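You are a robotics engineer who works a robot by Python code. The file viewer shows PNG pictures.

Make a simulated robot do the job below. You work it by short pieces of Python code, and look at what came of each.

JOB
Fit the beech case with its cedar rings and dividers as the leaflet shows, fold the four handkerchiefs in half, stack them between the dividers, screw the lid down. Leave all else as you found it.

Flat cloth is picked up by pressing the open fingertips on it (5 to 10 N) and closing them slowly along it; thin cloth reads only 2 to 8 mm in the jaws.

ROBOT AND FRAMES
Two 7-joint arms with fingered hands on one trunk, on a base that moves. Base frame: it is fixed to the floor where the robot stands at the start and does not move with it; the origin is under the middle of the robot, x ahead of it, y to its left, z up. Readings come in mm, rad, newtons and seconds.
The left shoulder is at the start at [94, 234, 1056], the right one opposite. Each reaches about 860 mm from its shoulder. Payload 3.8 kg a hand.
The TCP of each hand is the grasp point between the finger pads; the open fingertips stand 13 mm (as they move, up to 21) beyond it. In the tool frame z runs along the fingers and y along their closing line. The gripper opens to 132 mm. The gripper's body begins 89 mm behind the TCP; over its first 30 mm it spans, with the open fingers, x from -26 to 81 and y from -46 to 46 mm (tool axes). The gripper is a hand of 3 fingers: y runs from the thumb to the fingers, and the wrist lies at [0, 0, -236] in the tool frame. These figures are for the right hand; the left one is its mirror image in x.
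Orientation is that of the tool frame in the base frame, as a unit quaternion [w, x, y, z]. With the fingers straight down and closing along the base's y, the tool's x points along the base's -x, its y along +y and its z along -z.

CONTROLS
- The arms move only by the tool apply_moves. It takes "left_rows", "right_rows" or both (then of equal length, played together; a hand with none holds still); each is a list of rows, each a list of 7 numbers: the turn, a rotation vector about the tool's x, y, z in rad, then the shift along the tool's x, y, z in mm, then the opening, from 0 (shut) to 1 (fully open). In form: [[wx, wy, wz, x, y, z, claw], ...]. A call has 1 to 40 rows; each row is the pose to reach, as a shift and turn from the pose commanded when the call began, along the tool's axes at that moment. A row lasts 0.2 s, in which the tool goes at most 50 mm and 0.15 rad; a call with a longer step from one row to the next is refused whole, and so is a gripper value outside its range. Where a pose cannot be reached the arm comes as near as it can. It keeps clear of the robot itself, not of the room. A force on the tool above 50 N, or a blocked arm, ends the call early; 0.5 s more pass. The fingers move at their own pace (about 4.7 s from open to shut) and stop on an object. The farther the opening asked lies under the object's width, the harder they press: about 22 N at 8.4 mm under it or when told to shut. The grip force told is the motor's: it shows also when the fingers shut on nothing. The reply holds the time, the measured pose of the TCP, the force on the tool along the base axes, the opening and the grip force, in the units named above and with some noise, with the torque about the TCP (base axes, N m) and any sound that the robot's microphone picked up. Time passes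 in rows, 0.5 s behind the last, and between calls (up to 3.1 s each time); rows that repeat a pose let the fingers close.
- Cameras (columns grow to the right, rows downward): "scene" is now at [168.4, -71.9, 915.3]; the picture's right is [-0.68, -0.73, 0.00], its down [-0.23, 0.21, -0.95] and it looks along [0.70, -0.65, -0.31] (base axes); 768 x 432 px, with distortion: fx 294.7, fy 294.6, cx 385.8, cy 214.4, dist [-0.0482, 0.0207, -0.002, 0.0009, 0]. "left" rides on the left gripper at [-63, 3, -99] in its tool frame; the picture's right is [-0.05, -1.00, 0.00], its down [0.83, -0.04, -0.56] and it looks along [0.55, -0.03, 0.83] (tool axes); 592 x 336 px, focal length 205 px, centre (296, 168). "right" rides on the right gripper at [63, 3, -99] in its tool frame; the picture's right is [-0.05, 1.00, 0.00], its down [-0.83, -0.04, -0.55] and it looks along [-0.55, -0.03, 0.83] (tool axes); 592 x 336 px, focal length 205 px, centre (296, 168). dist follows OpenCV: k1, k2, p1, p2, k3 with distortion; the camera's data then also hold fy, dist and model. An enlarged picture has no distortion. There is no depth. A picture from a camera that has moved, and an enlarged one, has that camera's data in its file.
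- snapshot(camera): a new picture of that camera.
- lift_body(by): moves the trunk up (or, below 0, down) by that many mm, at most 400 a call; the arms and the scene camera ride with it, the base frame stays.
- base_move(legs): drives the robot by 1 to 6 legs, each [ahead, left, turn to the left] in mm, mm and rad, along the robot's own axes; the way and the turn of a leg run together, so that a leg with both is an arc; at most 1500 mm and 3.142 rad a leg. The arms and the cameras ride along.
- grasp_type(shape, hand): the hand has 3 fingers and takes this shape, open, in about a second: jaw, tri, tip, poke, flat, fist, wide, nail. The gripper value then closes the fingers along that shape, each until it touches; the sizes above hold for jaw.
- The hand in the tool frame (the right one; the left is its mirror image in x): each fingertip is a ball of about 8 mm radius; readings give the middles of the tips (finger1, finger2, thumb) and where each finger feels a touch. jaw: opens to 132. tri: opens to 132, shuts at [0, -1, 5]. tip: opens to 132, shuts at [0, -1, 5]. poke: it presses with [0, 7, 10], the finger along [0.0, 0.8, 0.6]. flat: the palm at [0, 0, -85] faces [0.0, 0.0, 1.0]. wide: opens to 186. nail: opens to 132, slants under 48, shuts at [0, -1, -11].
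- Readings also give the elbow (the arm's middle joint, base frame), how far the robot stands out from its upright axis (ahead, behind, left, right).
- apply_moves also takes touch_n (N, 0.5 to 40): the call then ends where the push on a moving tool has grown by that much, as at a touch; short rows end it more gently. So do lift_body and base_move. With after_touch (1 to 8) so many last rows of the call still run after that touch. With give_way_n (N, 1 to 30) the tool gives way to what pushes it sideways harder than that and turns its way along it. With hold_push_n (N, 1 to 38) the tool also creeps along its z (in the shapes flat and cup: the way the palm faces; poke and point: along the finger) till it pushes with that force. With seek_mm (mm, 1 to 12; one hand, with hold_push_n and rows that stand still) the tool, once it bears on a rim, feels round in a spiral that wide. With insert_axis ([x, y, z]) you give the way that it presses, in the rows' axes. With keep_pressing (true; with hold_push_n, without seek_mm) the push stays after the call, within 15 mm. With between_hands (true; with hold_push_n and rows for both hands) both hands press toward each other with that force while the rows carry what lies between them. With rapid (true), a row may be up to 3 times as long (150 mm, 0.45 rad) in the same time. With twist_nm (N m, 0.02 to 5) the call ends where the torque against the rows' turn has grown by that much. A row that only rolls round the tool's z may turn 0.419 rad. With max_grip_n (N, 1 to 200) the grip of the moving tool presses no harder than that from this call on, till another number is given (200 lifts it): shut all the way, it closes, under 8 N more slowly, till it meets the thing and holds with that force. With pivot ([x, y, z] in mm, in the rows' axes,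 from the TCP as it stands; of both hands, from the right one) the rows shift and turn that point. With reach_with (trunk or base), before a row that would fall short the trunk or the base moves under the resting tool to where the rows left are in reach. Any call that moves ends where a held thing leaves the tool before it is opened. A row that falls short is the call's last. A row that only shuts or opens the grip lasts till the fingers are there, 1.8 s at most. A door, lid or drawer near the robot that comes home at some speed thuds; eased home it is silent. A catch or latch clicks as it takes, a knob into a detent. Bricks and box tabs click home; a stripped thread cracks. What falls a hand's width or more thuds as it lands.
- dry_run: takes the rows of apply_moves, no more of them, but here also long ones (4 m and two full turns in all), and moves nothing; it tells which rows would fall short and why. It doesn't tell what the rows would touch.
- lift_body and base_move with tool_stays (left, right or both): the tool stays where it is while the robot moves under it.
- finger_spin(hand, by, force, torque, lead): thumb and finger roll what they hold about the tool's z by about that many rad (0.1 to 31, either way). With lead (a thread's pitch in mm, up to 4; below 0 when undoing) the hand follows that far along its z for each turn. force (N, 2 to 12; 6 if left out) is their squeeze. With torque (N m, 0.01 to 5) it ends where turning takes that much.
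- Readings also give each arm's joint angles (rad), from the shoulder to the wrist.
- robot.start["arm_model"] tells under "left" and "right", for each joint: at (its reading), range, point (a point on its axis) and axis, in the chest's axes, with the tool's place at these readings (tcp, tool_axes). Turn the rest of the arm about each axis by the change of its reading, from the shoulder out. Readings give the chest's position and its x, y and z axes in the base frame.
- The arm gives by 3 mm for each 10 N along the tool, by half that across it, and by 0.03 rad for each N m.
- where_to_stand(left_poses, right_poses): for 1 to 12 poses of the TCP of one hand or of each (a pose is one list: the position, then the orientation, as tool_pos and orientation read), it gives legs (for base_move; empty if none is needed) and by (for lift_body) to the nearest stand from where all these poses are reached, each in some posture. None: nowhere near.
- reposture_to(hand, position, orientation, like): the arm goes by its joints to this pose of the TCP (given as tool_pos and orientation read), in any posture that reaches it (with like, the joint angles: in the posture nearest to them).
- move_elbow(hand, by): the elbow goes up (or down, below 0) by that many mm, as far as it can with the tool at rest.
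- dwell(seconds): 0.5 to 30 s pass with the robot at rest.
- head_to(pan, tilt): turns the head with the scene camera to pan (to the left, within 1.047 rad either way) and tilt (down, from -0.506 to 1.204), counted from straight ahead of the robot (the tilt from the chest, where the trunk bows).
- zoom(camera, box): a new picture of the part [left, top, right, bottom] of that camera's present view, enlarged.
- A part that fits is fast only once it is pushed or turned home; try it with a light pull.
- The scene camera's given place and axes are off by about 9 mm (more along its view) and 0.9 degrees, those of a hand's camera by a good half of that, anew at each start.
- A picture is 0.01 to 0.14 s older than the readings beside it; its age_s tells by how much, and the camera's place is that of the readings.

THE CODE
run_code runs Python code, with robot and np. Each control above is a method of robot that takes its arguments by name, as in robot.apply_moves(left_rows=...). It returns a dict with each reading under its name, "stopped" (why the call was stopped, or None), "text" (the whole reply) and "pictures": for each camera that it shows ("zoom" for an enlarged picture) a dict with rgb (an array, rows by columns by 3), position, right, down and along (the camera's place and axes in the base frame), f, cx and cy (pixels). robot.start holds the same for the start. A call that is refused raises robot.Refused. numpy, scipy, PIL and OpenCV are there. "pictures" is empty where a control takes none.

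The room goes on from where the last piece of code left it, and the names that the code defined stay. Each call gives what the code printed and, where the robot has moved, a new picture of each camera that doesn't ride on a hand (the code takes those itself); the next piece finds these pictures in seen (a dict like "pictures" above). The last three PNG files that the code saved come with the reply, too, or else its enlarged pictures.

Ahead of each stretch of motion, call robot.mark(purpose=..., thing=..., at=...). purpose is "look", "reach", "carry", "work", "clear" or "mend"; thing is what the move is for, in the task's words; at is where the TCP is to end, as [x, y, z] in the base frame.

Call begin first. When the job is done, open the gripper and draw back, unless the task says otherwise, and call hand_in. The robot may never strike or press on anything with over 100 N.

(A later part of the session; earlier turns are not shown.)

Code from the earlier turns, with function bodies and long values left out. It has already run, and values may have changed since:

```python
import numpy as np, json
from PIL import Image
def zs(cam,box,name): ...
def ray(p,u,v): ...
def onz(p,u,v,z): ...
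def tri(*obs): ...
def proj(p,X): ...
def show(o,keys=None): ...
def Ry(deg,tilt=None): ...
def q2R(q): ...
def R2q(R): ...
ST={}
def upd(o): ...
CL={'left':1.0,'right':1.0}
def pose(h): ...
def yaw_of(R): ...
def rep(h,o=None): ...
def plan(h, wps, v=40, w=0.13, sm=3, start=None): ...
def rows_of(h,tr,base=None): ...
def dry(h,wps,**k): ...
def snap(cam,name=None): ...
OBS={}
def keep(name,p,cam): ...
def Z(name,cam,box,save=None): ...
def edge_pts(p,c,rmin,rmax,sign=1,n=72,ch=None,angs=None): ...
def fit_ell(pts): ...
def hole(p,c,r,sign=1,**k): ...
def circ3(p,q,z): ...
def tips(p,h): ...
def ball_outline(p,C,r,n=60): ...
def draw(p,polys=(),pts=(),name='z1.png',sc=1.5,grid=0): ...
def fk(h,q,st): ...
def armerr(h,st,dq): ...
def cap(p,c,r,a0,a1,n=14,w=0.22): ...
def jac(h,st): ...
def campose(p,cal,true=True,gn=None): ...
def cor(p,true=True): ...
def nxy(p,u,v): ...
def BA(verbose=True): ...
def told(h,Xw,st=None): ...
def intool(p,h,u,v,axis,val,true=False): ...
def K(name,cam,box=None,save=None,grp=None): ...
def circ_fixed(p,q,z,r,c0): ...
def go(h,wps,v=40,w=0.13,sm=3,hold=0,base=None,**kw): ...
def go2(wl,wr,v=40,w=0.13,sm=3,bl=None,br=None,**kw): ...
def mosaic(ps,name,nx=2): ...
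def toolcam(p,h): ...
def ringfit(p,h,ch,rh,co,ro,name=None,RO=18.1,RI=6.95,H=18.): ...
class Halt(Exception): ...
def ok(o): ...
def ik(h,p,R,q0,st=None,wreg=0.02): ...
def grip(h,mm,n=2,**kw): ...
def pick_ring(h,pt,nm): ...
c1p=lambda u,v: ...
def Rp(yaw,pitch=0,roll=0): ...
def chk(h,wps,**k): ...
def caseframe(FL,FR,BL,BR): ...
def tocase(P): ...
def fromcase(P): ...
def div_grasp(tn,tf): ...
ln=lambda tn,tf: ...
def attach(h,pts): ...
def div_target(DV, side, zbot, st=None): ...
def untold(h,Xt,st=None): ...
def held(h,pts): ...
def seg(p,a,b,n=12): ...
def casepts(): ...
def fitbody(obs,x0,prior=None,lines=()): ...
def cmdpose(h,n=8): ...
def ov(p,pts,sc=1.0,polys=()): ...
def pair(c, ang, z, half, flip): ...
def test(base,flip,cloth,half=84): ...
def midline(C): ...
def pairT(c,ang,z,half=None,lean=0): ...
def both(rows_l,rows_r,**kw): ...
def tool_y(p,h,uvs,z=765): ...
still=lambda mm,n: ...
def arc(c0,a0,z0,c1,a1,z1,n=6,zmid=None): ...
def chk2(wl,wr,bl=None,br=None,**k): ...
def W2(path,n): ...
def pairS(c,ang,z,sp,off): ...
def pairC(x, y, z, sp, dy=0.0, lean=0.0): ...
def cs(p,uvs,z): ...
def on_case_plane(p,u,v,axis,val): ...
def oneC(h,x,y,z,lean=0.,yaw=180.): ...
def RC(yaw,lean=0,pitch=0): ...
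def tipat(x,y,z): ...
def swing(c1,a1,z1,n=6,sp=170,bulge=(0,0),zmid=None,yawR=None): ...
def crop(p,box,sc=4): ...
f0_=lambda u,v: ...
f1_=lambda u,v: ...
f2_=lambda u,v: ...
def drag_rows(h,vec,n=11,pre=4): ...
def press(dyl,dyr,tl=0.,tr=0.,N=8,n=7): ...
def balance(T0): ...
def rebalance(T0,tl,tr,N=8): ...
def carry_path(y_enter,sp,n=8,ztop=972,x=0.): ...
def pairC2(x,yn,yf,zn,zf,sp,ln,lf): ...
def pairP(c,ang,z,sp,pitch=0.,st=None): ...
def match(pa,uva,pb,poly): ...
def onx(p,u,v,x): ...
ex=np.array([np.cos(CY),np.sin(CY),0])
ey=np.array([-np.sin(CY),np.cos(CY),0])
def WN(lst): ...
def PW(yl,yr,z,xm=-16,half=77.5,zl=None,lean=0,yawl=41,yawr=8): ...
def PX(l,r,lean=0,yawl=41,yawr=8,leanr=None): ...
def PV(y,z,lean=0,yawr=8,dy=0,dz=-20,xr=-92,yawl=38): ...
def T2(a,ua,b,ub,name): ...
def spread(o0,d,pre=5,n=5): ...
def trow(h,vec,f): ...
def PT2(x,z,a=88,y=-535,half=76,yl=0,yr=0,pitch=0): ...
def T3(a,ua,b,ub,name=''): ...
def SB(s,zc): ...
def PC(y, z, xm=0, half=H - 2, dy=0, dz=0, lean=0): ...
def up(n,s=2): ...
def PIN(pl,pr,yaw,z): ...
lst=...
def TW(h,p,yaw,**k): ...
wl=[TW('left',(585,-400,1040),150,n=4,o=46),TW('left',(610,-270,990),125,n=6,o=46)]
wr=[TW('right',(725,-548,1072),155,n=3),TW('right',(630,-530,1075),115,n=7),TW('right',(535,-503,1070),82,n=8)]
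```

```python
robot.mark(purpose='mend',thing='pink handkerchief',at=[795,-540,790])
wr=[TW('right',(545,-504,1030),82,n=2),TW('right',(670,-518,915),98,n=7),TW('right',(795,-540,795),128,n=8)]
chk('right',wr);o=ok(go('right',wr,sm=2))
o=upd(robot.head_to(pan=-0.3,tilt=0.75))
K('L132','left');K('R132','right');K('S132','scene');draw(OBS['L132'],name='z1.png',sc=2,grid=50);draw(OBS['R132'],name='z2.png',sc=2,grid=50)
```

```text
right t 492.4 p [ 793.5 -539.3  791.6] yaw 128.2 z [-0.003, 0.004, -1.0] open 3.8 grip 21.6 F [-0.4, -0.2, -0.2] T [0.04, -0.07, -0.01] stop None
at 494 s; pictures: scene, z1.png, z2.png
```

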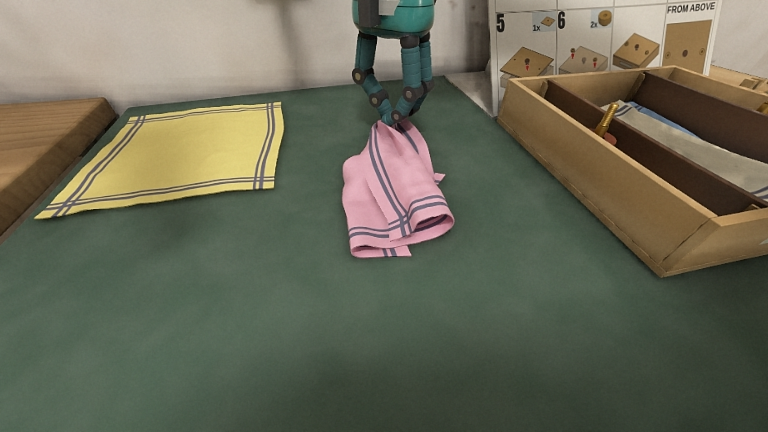

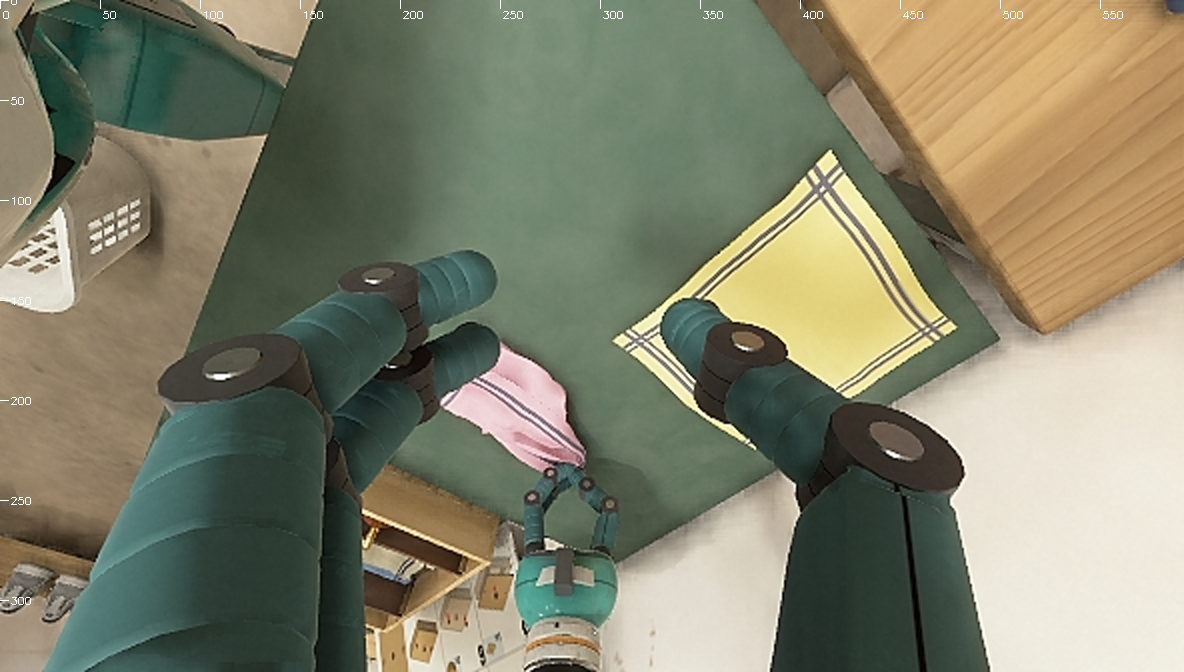

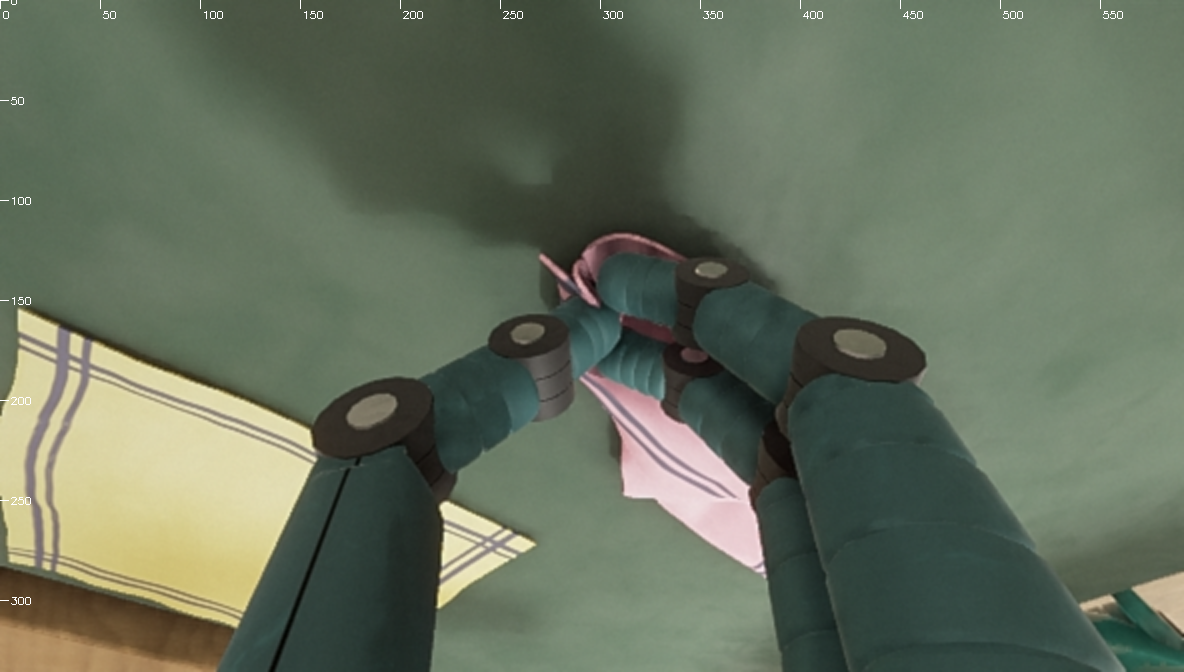

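```python
K('S132a','scene',[290,105,510,270],save='z1.png',grp='S132');K('L132a','left',[205,155,315,250],grp='L132');K('R132a','right',[270,170,400,300],grp='R132')
mosaic([OBS['L132a'],OBS['R132a']],'z2.png');print(OBS['S132']['position'])
```

```text
[ 455.9 -425.3  963.5]
at 494 s; pictures: z1.png, z2.png
```

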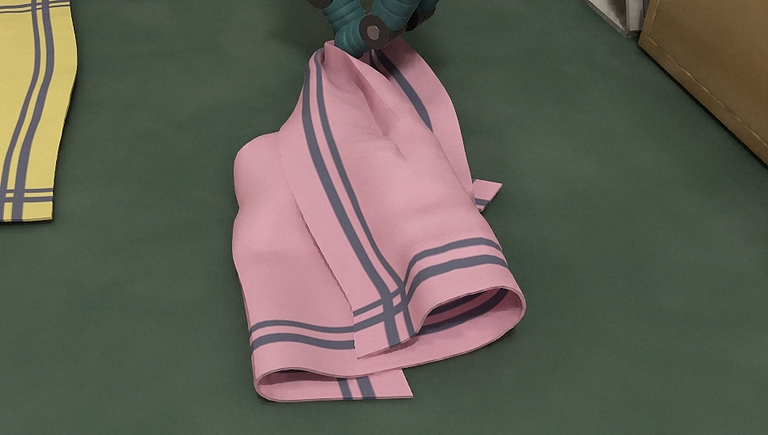

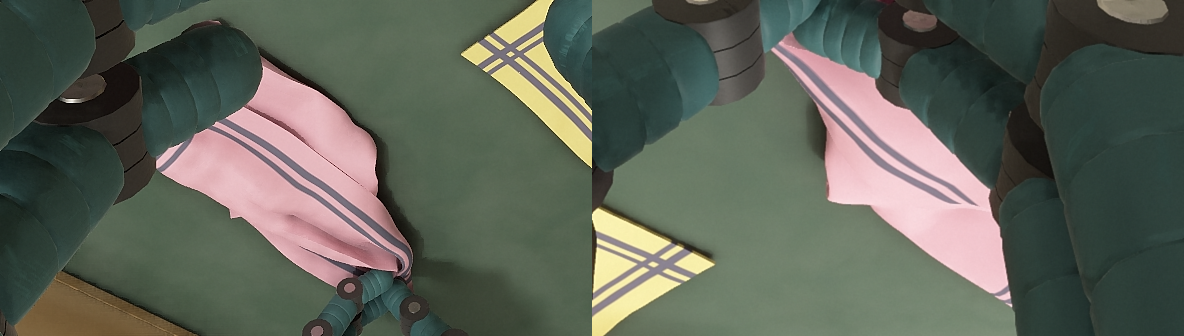

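```python
S=cor(OBS['S132a'])
for nm,uv,z in [('C',(356,358),772),('B',(412,397),761),('A',(502,183),761),('roll right',(525,305),769),('roll top',(503,288),780),('roll bottom',(500,338),761),('left roll',(255,385),767),('roll far',(475,200),772),('hem mid',(300,220),775),('edge',(430,315),780)]:
    print(nm,onz(S,*uv,z))
T3(OBS['S132a'],(502,183),OBS['L132a'],(231,217),'A')
T3(OBS['S132a'],(524,300),OBS['L132a'],(160,172),'roll end')
```

```text
C [ 611.3 -478.   772. ]
B [ 598.8 -493.4  761. ]
A [ 697.9 -573.4  761. ]
roll right [ 619.6 -543.7  769. ]
roll top [ 619.9 -533.6  780. ]
roll bottom [ 614.1 -532.6  761. ]
left roll [ 614.2 -444.5  767. ]
roll far [ 677.4 -549.8  772. ]
hem mid [ 682.3 -477.9  775. ]
edge [ 615.3 -504.9  780. ]
A [ 693.6 -570.4  763.6] [0.9, 0.9]
roll end [ 637.2 -557.2  758.9] [6.5, 6.5]
at 494 s; pictures: none, as the robot has not moved
```

```python
robot.mark(purpose='mend',thing='pink handkerchief',at=[643,-535,825])
wl=[TW('left',(625,-430,920),155,n=5,o=36),TW('left',(643,-535,825),178,n=6,o=30)]
chk('left',wl);o=ok(go('left',wl,sm=3))
K('L133','left');K('R133','right');K('S133','scene',[290,105,510,270]);draw(OBS['L133'],name='z1.png',sc=2,grid=50);K('L133a','left',[190,70,400,220],save='z2.png',grp='L133');Image.fromarray(OBS['S133']['rgb']).save('z3.png')
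```

```text
left t 497.3 p [ 643.3 -532.5  824. ] yaw 177.8 z [-0.004, 0.004, -1.0] open 29.0 grip 0.0 F [0.7, -0.2, -0.5] T [0.0, 0.13, 0.01] stop None
at 497 s; pictures: scene, z1.png, z2.png, z3.png
```

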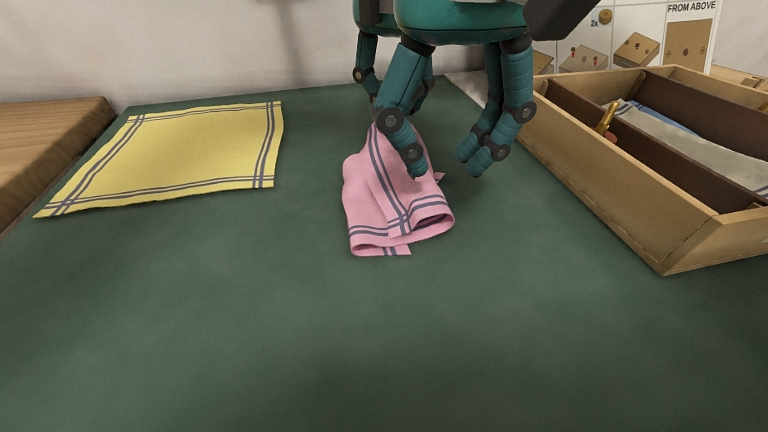

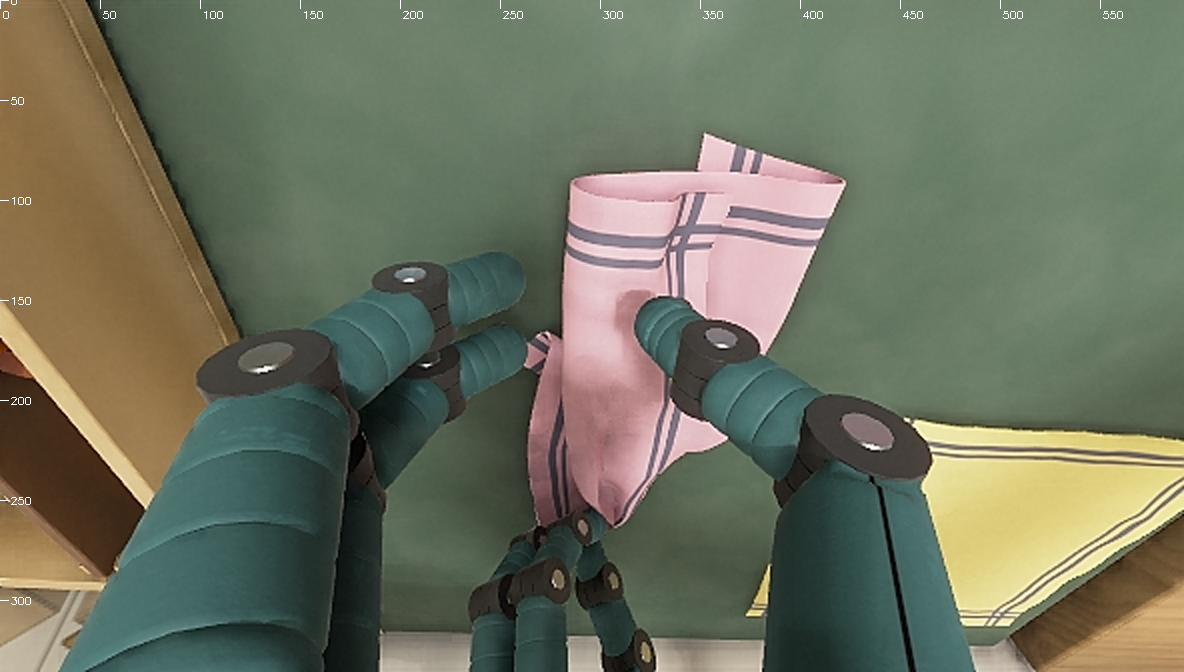

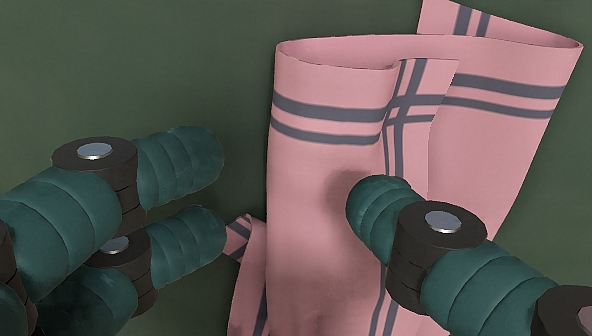

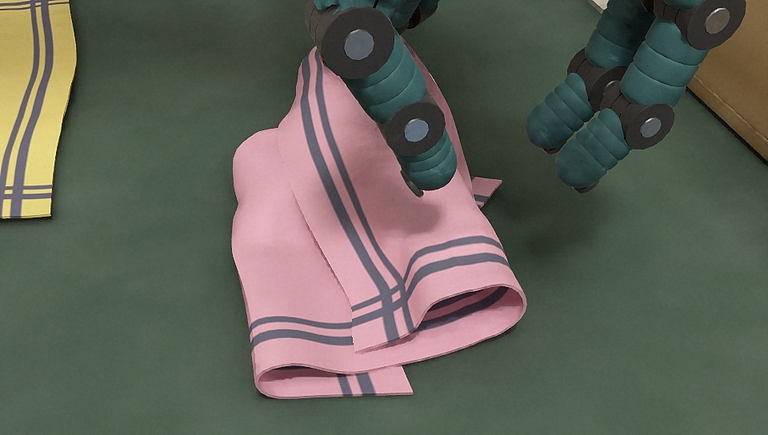

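```python
a,s=OBS['L133a'],OBS['S133']
T3(a,(458,59),s,(355,352),'C');T3(a,(424,0),s,(412,393),'B');T3(a,(276,47),s,(525,303),'roll extreme');T3(a,(395,66),s,(432,308),'top layer knee');T3(a,(401,60),s,(415,330),'foot of the knee');T3(a,(582,45),s,(255,383),'left roll')
for uv in [(290,57),(320,65),(360,68)]:
    print(onz(cor(a),*uv,778))
for uv in [(271,100),(268,150),(266,200),(266,260)]: print(onz(cor(a),*uv,769))
```

```text
C [ 617.9 -479.6  765.8] [0.3, 0.3]
B [ 600.6 -492.8  760.5] [1.4, 1.4]
roll extreme [ 612.  -537.8  777.4] [0.3, 0.3]
top layer knee [ 615.  -504.   783.1] [1.2, 1.2]
foot of the knee [ 616.4 -499.8  772.2] [0.8, 0.8]
left roll [ 612.  -443.9  769.9] [0.8, 0.8]
[ 614.9 -533.5  778. ]
[ 617.1 -524.6  778. ]
[ 617.9 -512.5  778. ]
[ 631.  -539.9  769. ]
[ 649.1 -541.4  769. ]
[ 669.6 -542.8  769. ]
[ 698.5 -543.6  769. ]
at 497 s; pictures: none, as the robot has not moved
```

```python
robot.mark(purpose='mend',thing='pink handkerchief',at=[642,-521,781])
wl=[TW('left',(642,-522,805),178,n=3,o=46),TW('left',(642,-521,781),178,n=3,o=46)]
o=ok(go('left',wl,sm=2))
K('L134','left');K('S134','scene',[290,105,510,270])
rows=[[0,0,0,0,0,0,op/132] for op in (40,34,28,22,16,10,4,0,0,0)]
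o=upd(robot.apply_moves(left_rows=rows));CL['left']=0;rep('left',o);print(ST['left_fingertips'])
K('L135','left');K('R135','right');K('S135','scene',[290,105,510,270]);K('L135a','left',[190,70,400,220],grp='L135')
mosaic([OBS['L134'],OBS['L135'],OBS['L135a'],OBS['R135']],'z1.png');mosaic([OBS['S134'],OBS['S135']],'z2.png')
```

```text
left t 499.3 p [ 646.4 -519.2  781.5] yaw 177.8 z [-0.004, 0.004, -1.0] open 44.8 grip 0.1 F [0.3, -0.3, -0.3] T [0.01, 0.05, 0.01] stop None
left t 502.1 p [ 646.3 -519.4  781.7] yaw 177.8 z [-0.004, 0.002, -1.0] open 8.0 grip 21.5 F [0.5, -0.3, -0.1] T [-0.01, 0.06, 0.01] stop None
    {'left_mean force': [0.4, -0.26, -0.24], 'right_mean force': [-0.32, -0.19, -0.44]}
[[-11.7, 7.4, 3.0], [11.8, 8.1, 3.1], [0.3, -5.7, 0.5]]
at 502 s; pictures: scene, z1.png, z2.png
```

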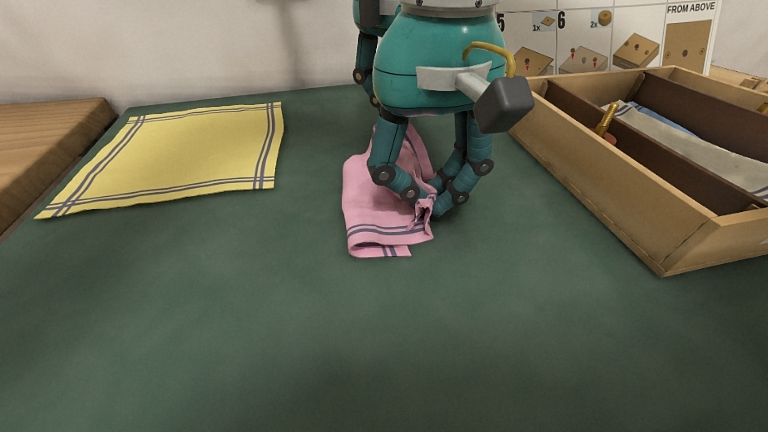

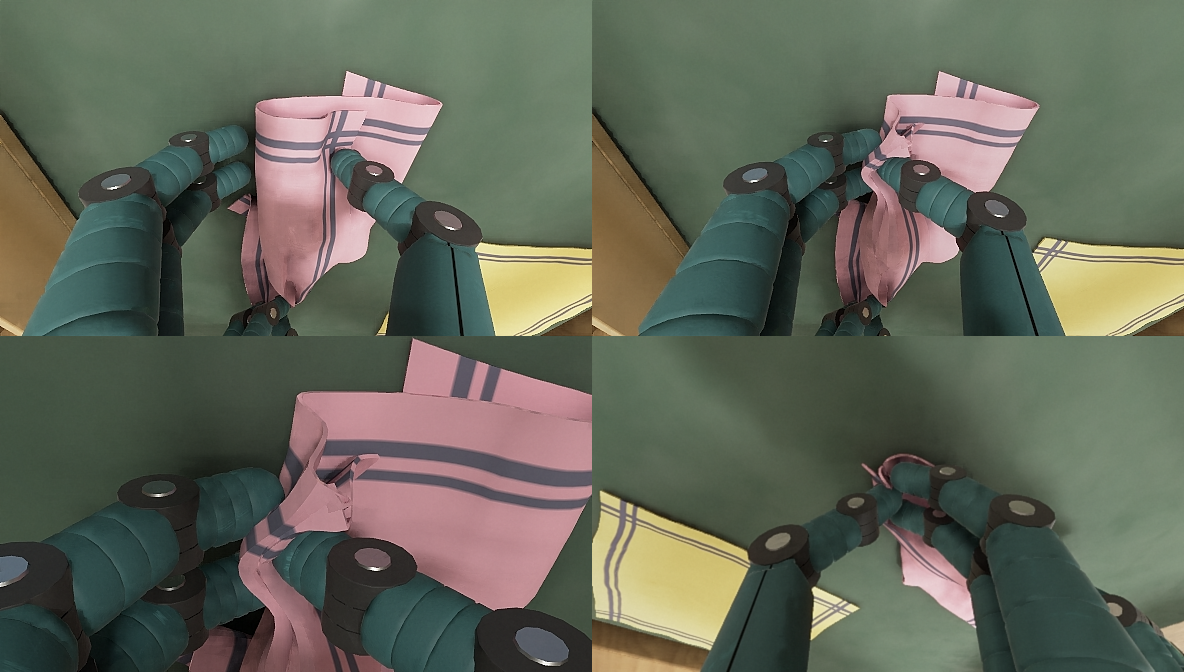

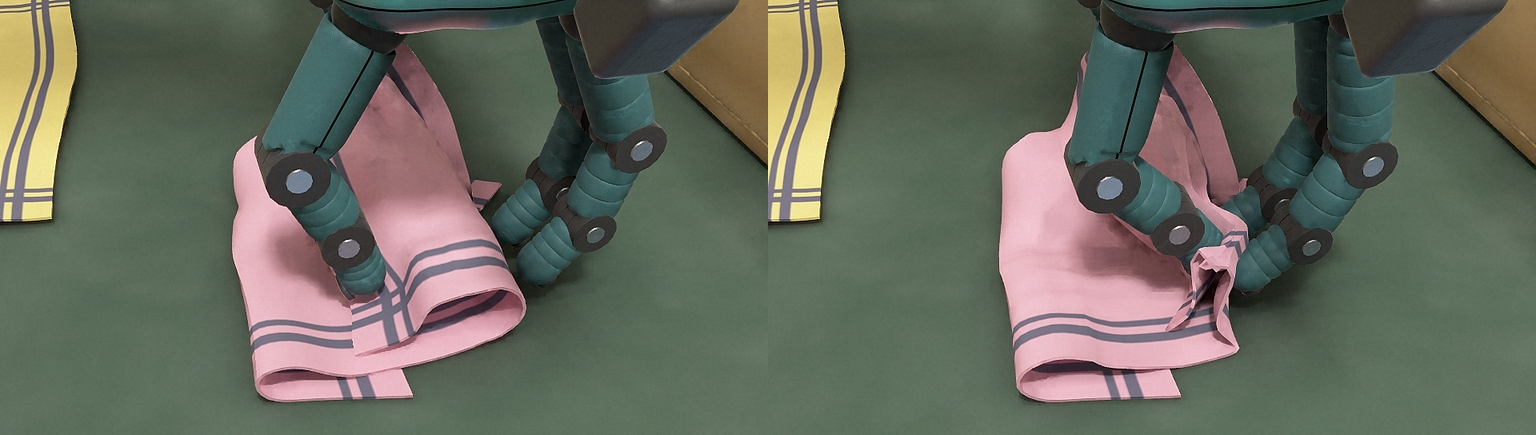

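```python
robot.mark(purpose='carry',thing='pink handkerchief',at=[564,-545,1045])
lst=[(PT2(712,830,a=174,y=-531,half=80,yl=3,yr=-30),4),(PT2(685,920,a=175,y=-535,half=85,yl=0,yr=-5),6),(PT2(650,1045,a=175.3,y=-552,half=86),7)]
wl,wr=WN(lst)
chk2(wl,wr);o=ok(go2(wl,wr,sm=3))
K('L136','left');K('R136','right');K('S136','scene');draw(OBS['L136'],name='z1.png',sc=2,grid=50);draw(OBS['R136'],name='z2.png',sc=2,grid=50)
```

```text
left t 506.6 p [ 566.2 -542.2 1045.4] yaw 175.4 z [-0.0, -0.004, -1.0] open 6.6 grip 22.6 F [2.9, -0.3, -0.8] T [-0.01, 0.09, 0.0] stop None
right t 506.6 p [ 735.5 -559.8 1043.5] yaw 175.4 z [0.002, -0.002, -1.0] open 2.8 grip 22.5 F [-2.9, 0.1, -0.3] T [0.02, -0.06, -0.01] stop None
at 507 s; pictures: scene, z1.png, z2.png
```

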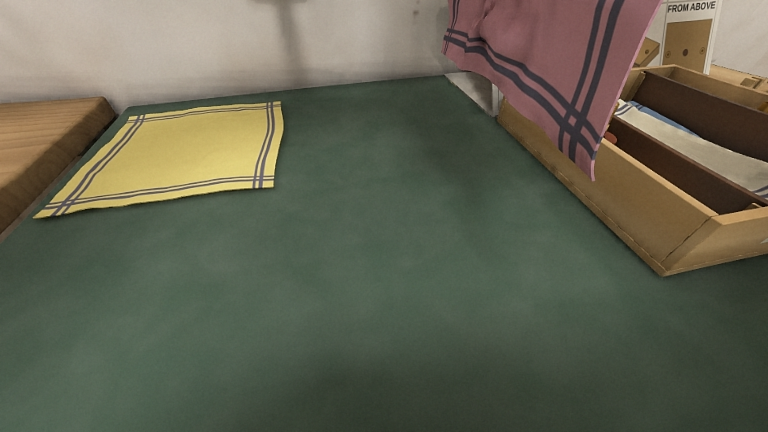

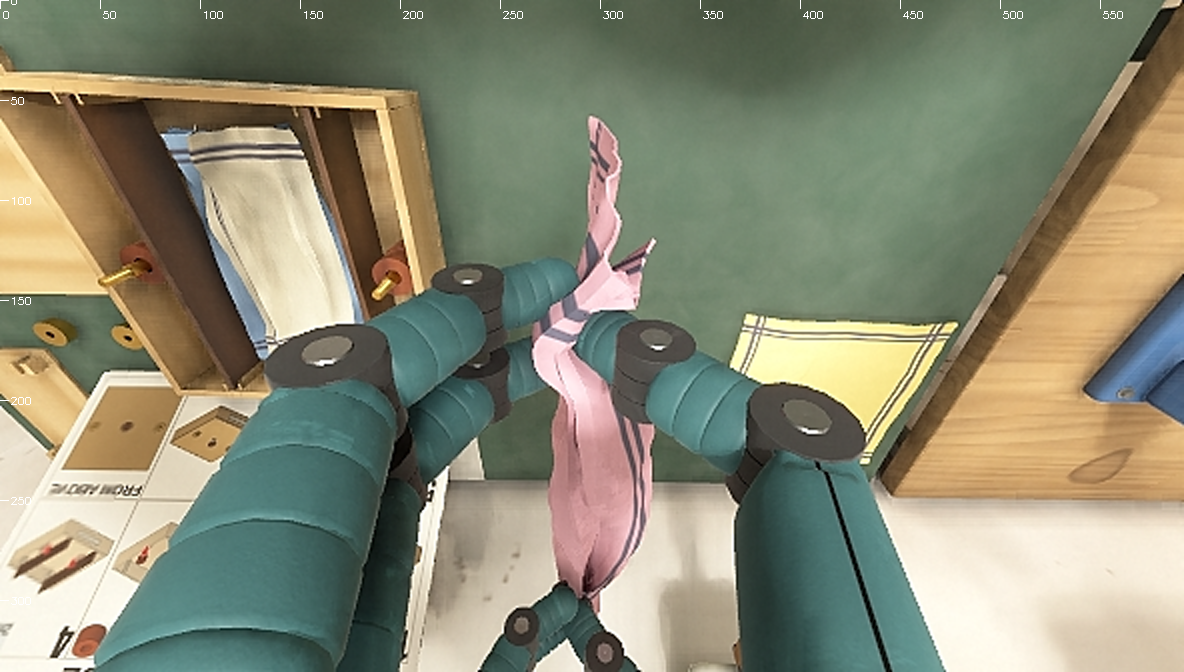

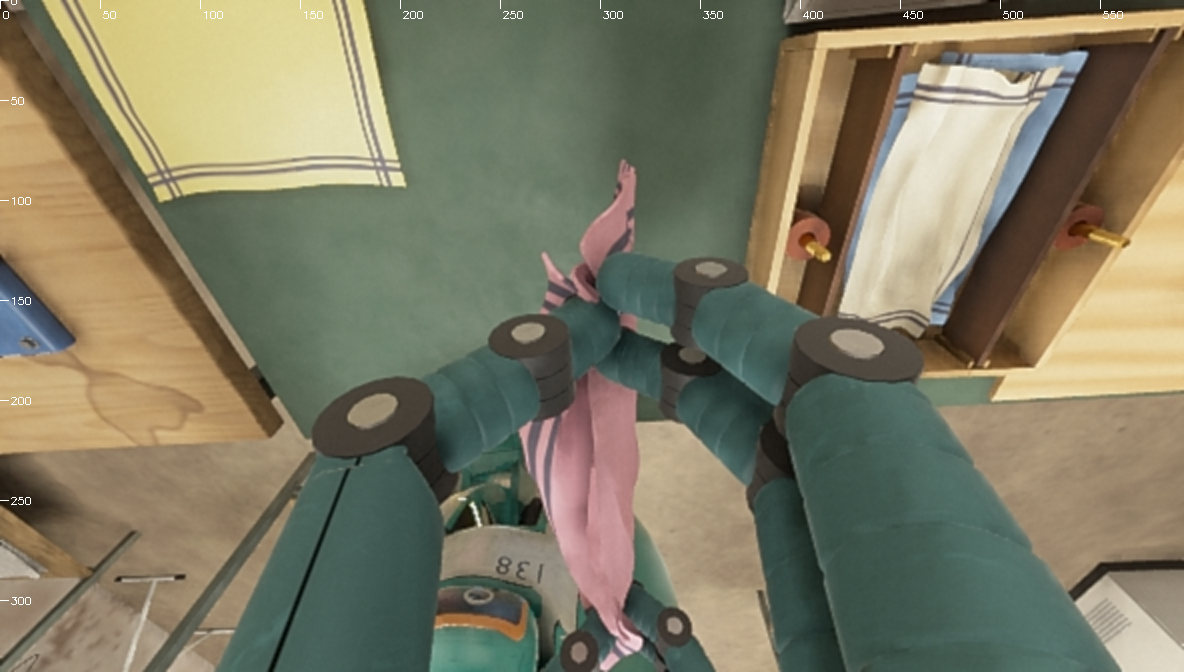

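```python
wl,wr=WN([(PT2(650,1045,a=175.3,y=-552,half=82.5),1)])
o=ok(go2(wl,wr,sm=1))
K('L137','left');K('R137','right');K('S137','scene')
K('L137a','left',[260,40,360,140],grp='L137');K('R137a','right',[250,60,360,170],grp='R137');K('S137a','scene',[420,0,680,200],grp='S137')
mosaic([OBS['L137a'],OBS['R137a']],'z1.png');Image.fromarray(OBS['S137a']['rgb']).save('z2.png')
```

```text
left t 508.4 p [ 570.  -544.6 1046.5] yaw 175.3 z [-0.0, -0.004, -1.0] open 6.6 grip 21.9 F [0.4, -0.3, -0.6] T [0.01, 0.06, 0.01] stop None
right t 508.4 p [ 732.1 -560.  1042.5] yaw 175.3 z [0.004, -0.002, -1.0] open 2.8 grip 21.8 F [-0.3, -0.4, -0.5] T [0.08, -0.04, -0.02] stop None
at 508 s; pictures: scene, z1.png, z2.png
```

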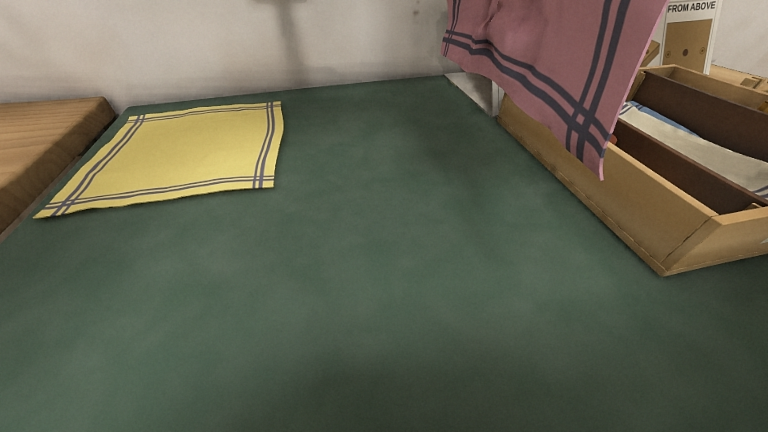

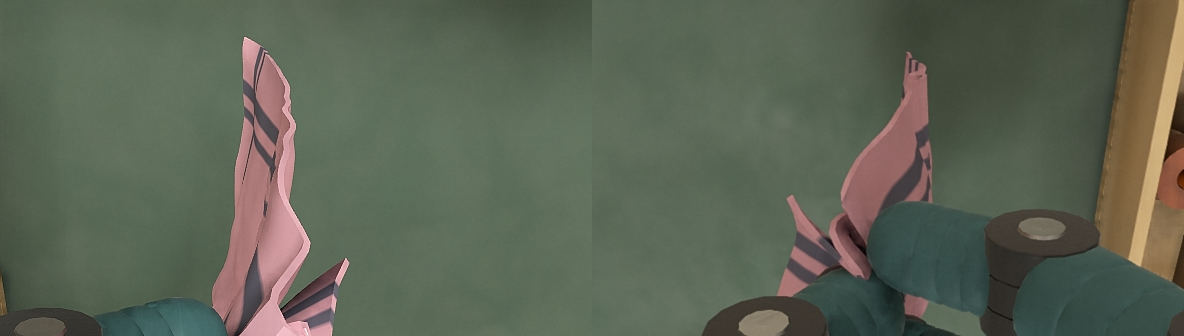

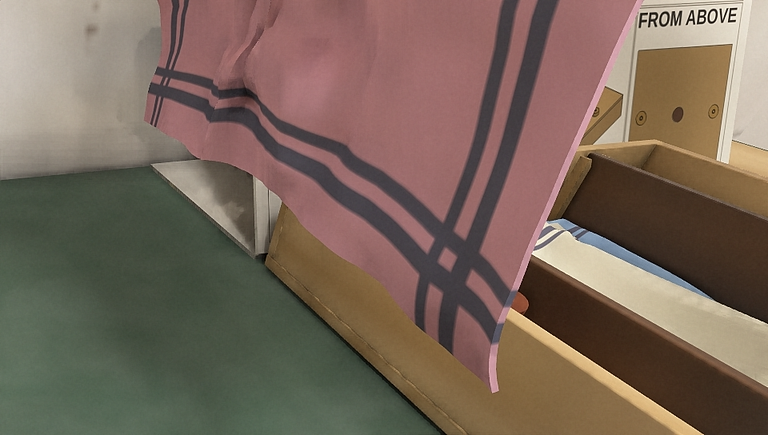

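```python
Bp=T3(OBS['L137a'],(246,38),OBS['S137a'],(495,391),'B');Ap=T3(OBS['R137a'],(908-592,53),OBS['S137a'],(145,122),'A')
pl=untold('left',pose('left')[0]);pr=untold('right',pose('right')[0]);print(pl,pr)
Rc=np.array([ex,ey,[0,0,1]]) if len(ex)==3 else None
print(Rc@(Bp-pl),Rc@(Ap-pr),np.linalg.norm(Ap-Bp))
```

```text
B [ 522.8 -542.3  887.1] [1.5, 1.5]
A [ 745.8 -576.3  873.8] [1.7, 1.7]
[ 567.3 -545.7 1045.1] [ 732.6 -559.1 1044.5]
[ -44.7   -0.3 -158. ] [  14.6  -16.1 -170.7] 225.9681112073932
at 508 s; pictures: none, as the robot has not moved
```

```python
robot.mark(purpose='carry',thing='pink handkerchief',at=[570,-750,1010])
o=upd(robot.head_to(pan=-0.65,tilt=0.7))
o=ok(upd(robot.base_move(legs=[[0,-198,0]])));print(ST['robot x, y, heading']);rep('left');rep('right')
print(tocase(untold('left',pose('left')[0])),tocase(untold('right',pose('right')[0])))
HP=82.5
wl,wr=WN([(PC(69,1005,xm=4,half=HP,dz=9,dy=6),4)])
chk2(wl,wr);o=ok(go2(wl,wr,sm=2))
K('L138','left');K('R138','right');K('S138','scene');draw(OBS['L138'],name='z1.png',sc=2,grid=50);draw(OBS['R138'],name='z2.png',sc=2,grid=50)
```

```text
[266.5, -595.3, 0.003]
left t 512.1 p [ 570.2 -741.9 1045.9] yaw 175.3 z [0.006, 0.002, -1.0] open 6.6 grip 22.2 F [0.3, -0.2, -0.5] T [0.01, 0.05, 0.0] stop None
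right t 512.1 p [ 732.3 -757.4 1042.5] yaw 175.3 z [0.004, -0.002, -1.0] open 2.8 grip 22.3 F [-0.5, -0.1, -0.4] T [0.03, -0.08, 0.0] stop None
[ -83.6   78.7 1044.5] [  82.2   78.9 1044.5]
left t 513.7 p [ 574.6 -756.3 1001.7] yaw 175.3 z [-0.0, -0.006, -1.0] open 6.6 grip 22.2 F [0.4, -0.3, -0.4] T [0.01, 0.07, 0.01] stop None
right t 513.7 p [ 736.  -765.9 1007.7] yaw 175.3 z [0.004, -0.002, -1.0] open 2.8 grip 22.0 F [-0.4, -0.3, -0.4] T [0.06, -0.07, -0.01] stop None
at 514 s; pictures: scene, z1.png, z2.png
```

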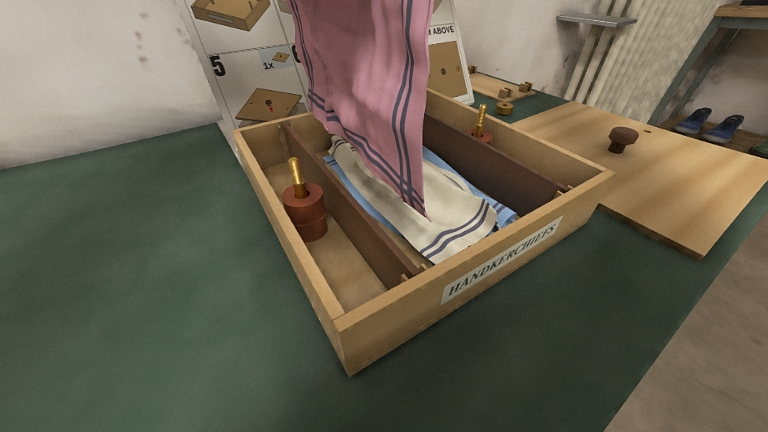

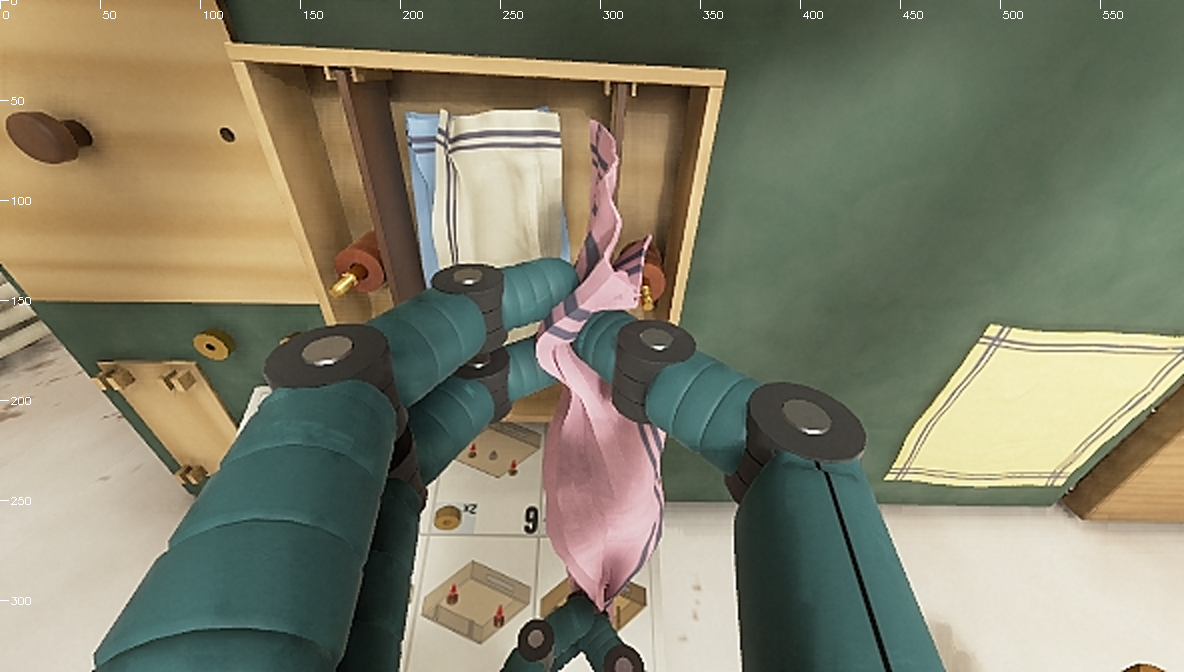

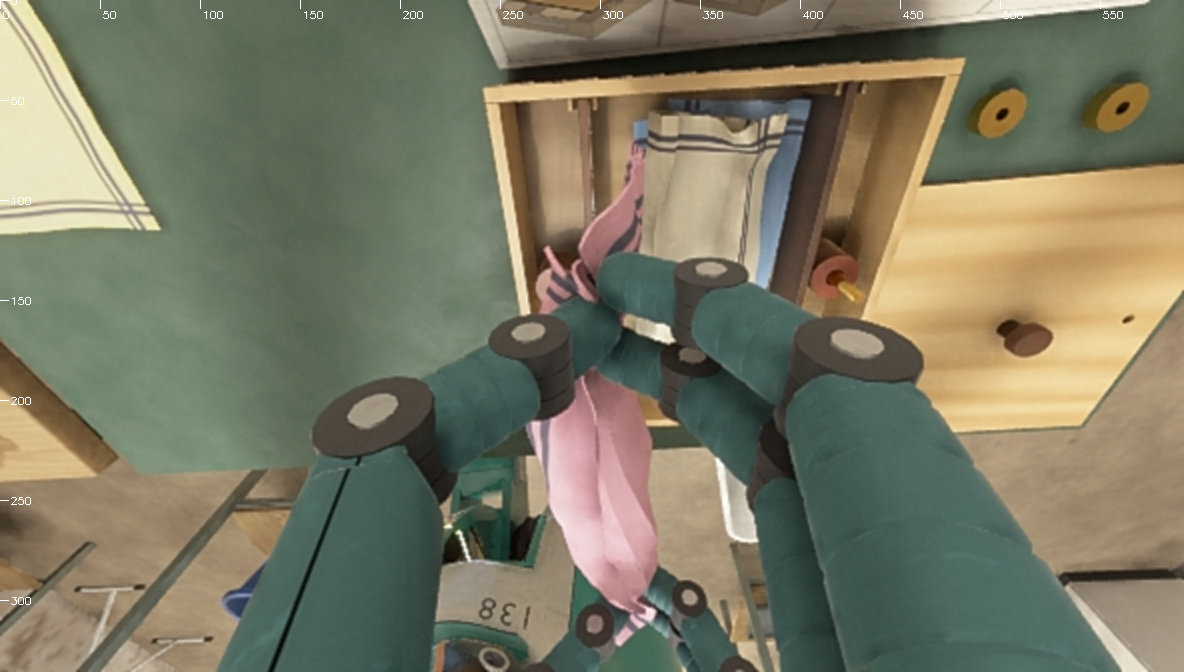

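```python
K('S138a','scene',[290,70,470,240],save='z1.png',grp='S138')
T2(OBS['L138'],(296,58),OBS['S138'],(431,220),'B');T2(OBS['R138'],(317,71),OBS['S138'],(309,112),'A')
print(OBS['S138a']['rgb'].shape)
q=cor(OBS['L138']);print([np.round(proj(q,x),1) for x in casepts()])
q=cor(OBS['R138']);print([np.round(proj(q,x),1) for x in casepts()])
```

```text
B [-117.6   64.9  847.7] [1.9, 1.9]
A [108.1  50.6 835.9] [4.5, 4.5]
(435, 768, 3)
[array([361.4,  34.8]), array([108.5,  20.6]), array([328. , 213.3]), array([178.4, 208.1]), array([322.3, 153.1]), array([164.9, 146.5]), array([297.6, 188. ]), array([218.1, 185. ])]
[array([268.3, 213.7]), array([415. , 208.7]), array([237.8,  42.9]), array([480.2,  27.4]), array([274.3, 155.1]), array([427.2, 148.4]), array([289.1,  50.3]), array([404.5,  43.1])]
at 514 s; pictures: z1.png
```

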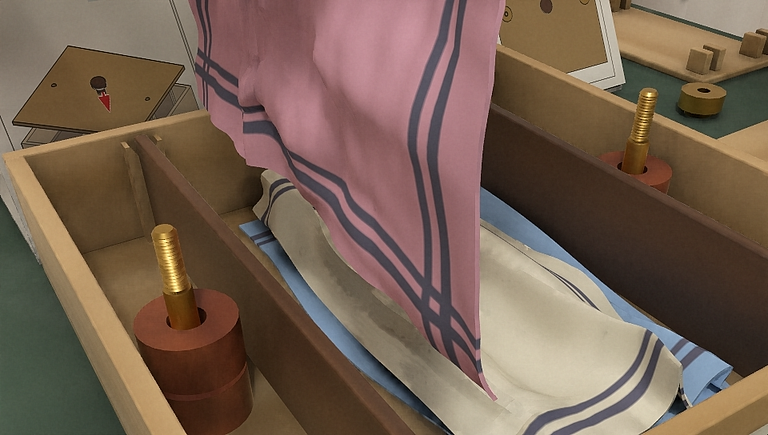

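```python
robot.mark(purpose='work',thing='pink handkerchief',at=[float(v) for v in fromcase([-76,-15,862])])
P_=lambda y,z,dy=14,dz=14,**k: PC(y,z,xm=7,half=HP,dy=dy,dz=dz,**k)
wl,wr=WN([(P_(70,940),5),(P_(55,920),2),(P_(22,894,dy=10),3),(P_(-15,868,dy=6),3)])
chk2(wl,wr);o=ok(go2(wl,wr,sm=2))
K('L139','left');K('R139','right');K('S139','scene',[290,100,540,280]);draw(OBS['L139'],name='z1.png',sc=2,grid=50);draw(OBS['R139'],name='z2.png',sc=2,grid=50);Image.fromarray(OBS['S139']['rgb']).save('z3.png')
```

```text
left t 517.8 p [ 571.3 -837.6  862. ] yaw 175.3 z [0.004, 0.006, -1.0] open 6.6 grip 22.1 F [0.3, -0.3, -0.4] T [0.01, 0.05, 0.01] stop None
right t 517.8 p [ 730.1 -847.5  872.9] yaw 175.3 z [-0.006, 0.004, -1.0] open 2.8 grip 21.3 F [-0.4, -0.1, -0.5] T [0.03, -0.07, -0.01] stop None
at 518 s; pictures: scene, z1.png, z2.png, z3.png
```

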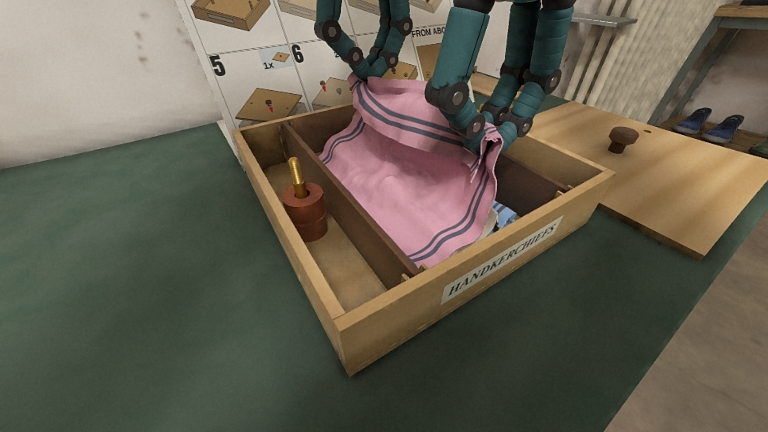

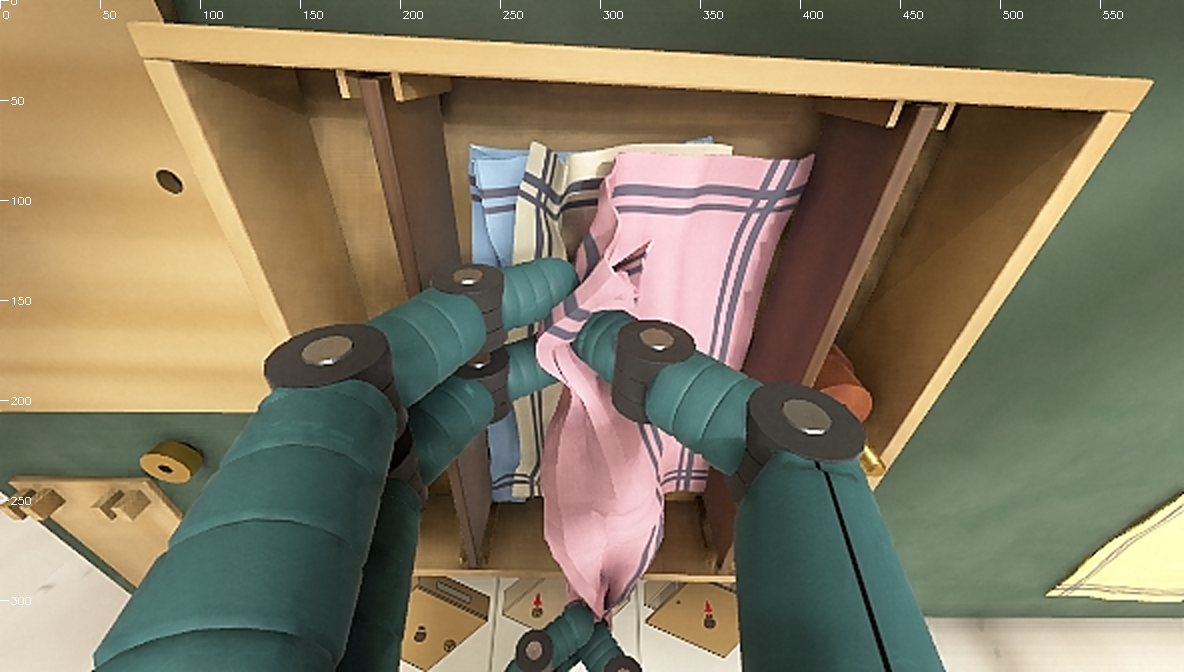

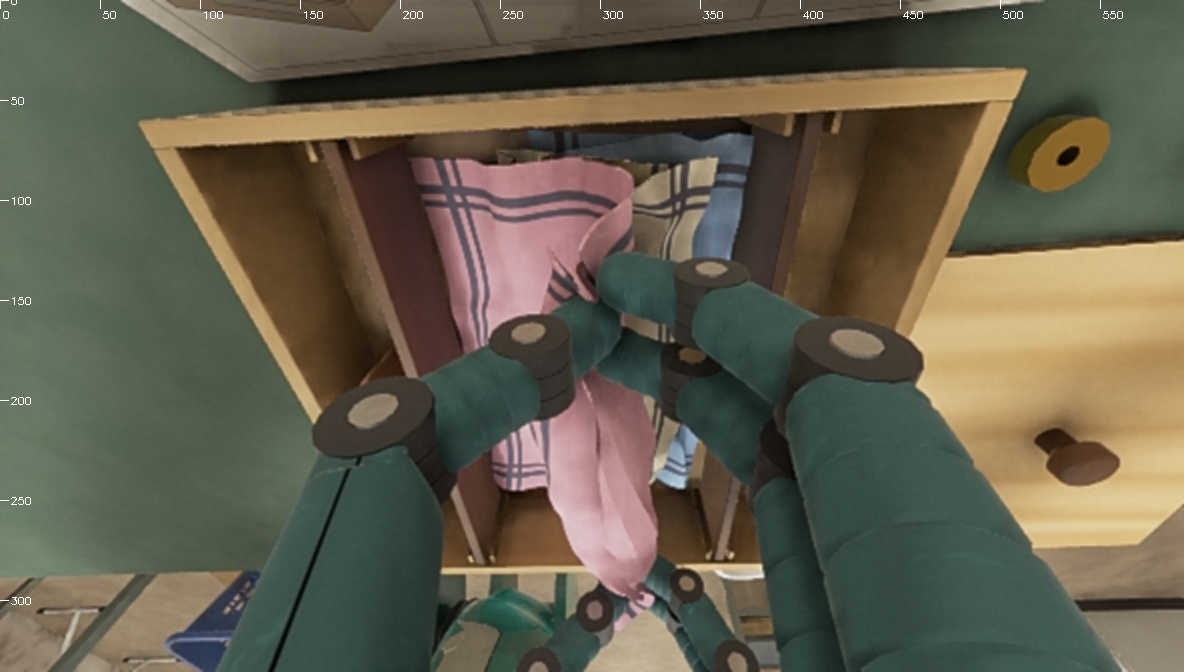

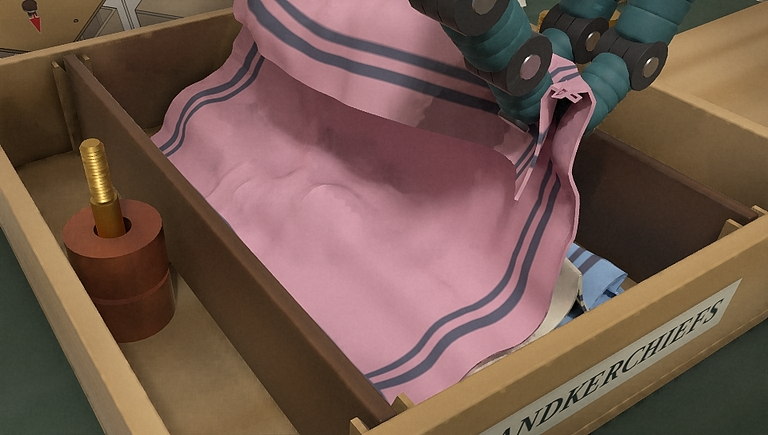

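```python
L,R=OBS['L139'],OBS['R139']
T2(L,(407.5,77),R,(246,244),'B');T2(L,(352,246),R,(205,79),'A')
for z in (785,795,805): print(z,tocase(onz(cor(L),308,77,z)),tocase(onz(cor(R),316,88,z)))
T2(L,(326,120),OBS['S139'],(517,199),'C held near');
print('divider left top from L',tocase(onz(cor(L),463,53,820)),'R',tocase(onz(cor(R),163,71,820)))
K('L139a','left',[255,100,345,190],grp='L139');K('R139a','right',[245,105,335,185],grp='R139');mosaic([OBS['L139a'],OBS['R139a']],'z1.png')
K('S139a','scene',[420,90,540,200],save='z2.png',grp='S139');K('S139b','scene',[320,50,420,130],save='z3.png',grp='S139')
```

```text
B [-110.5   75.7  778. ] [0.1, 0.1]
A [116.   74.5 771.6] [3.1, 3.1]
785 [-107.9   -4.9  785. ] [106.6 -27.2 785. ]
795 [-109.6   -5.6  795. ] [108.8 -26.5 795. ]
805 [-111.3   -6.2  805. ] [111.  -25.8 805. ]
C held near [-94.3   3.8 838.6] [0.3, 0.3]
divider left top from L [-130.9   81.4  820. ] R [130.3  76.6 820. ]
at 518 s; pictures: z1.png, z2.png, z3.png
```

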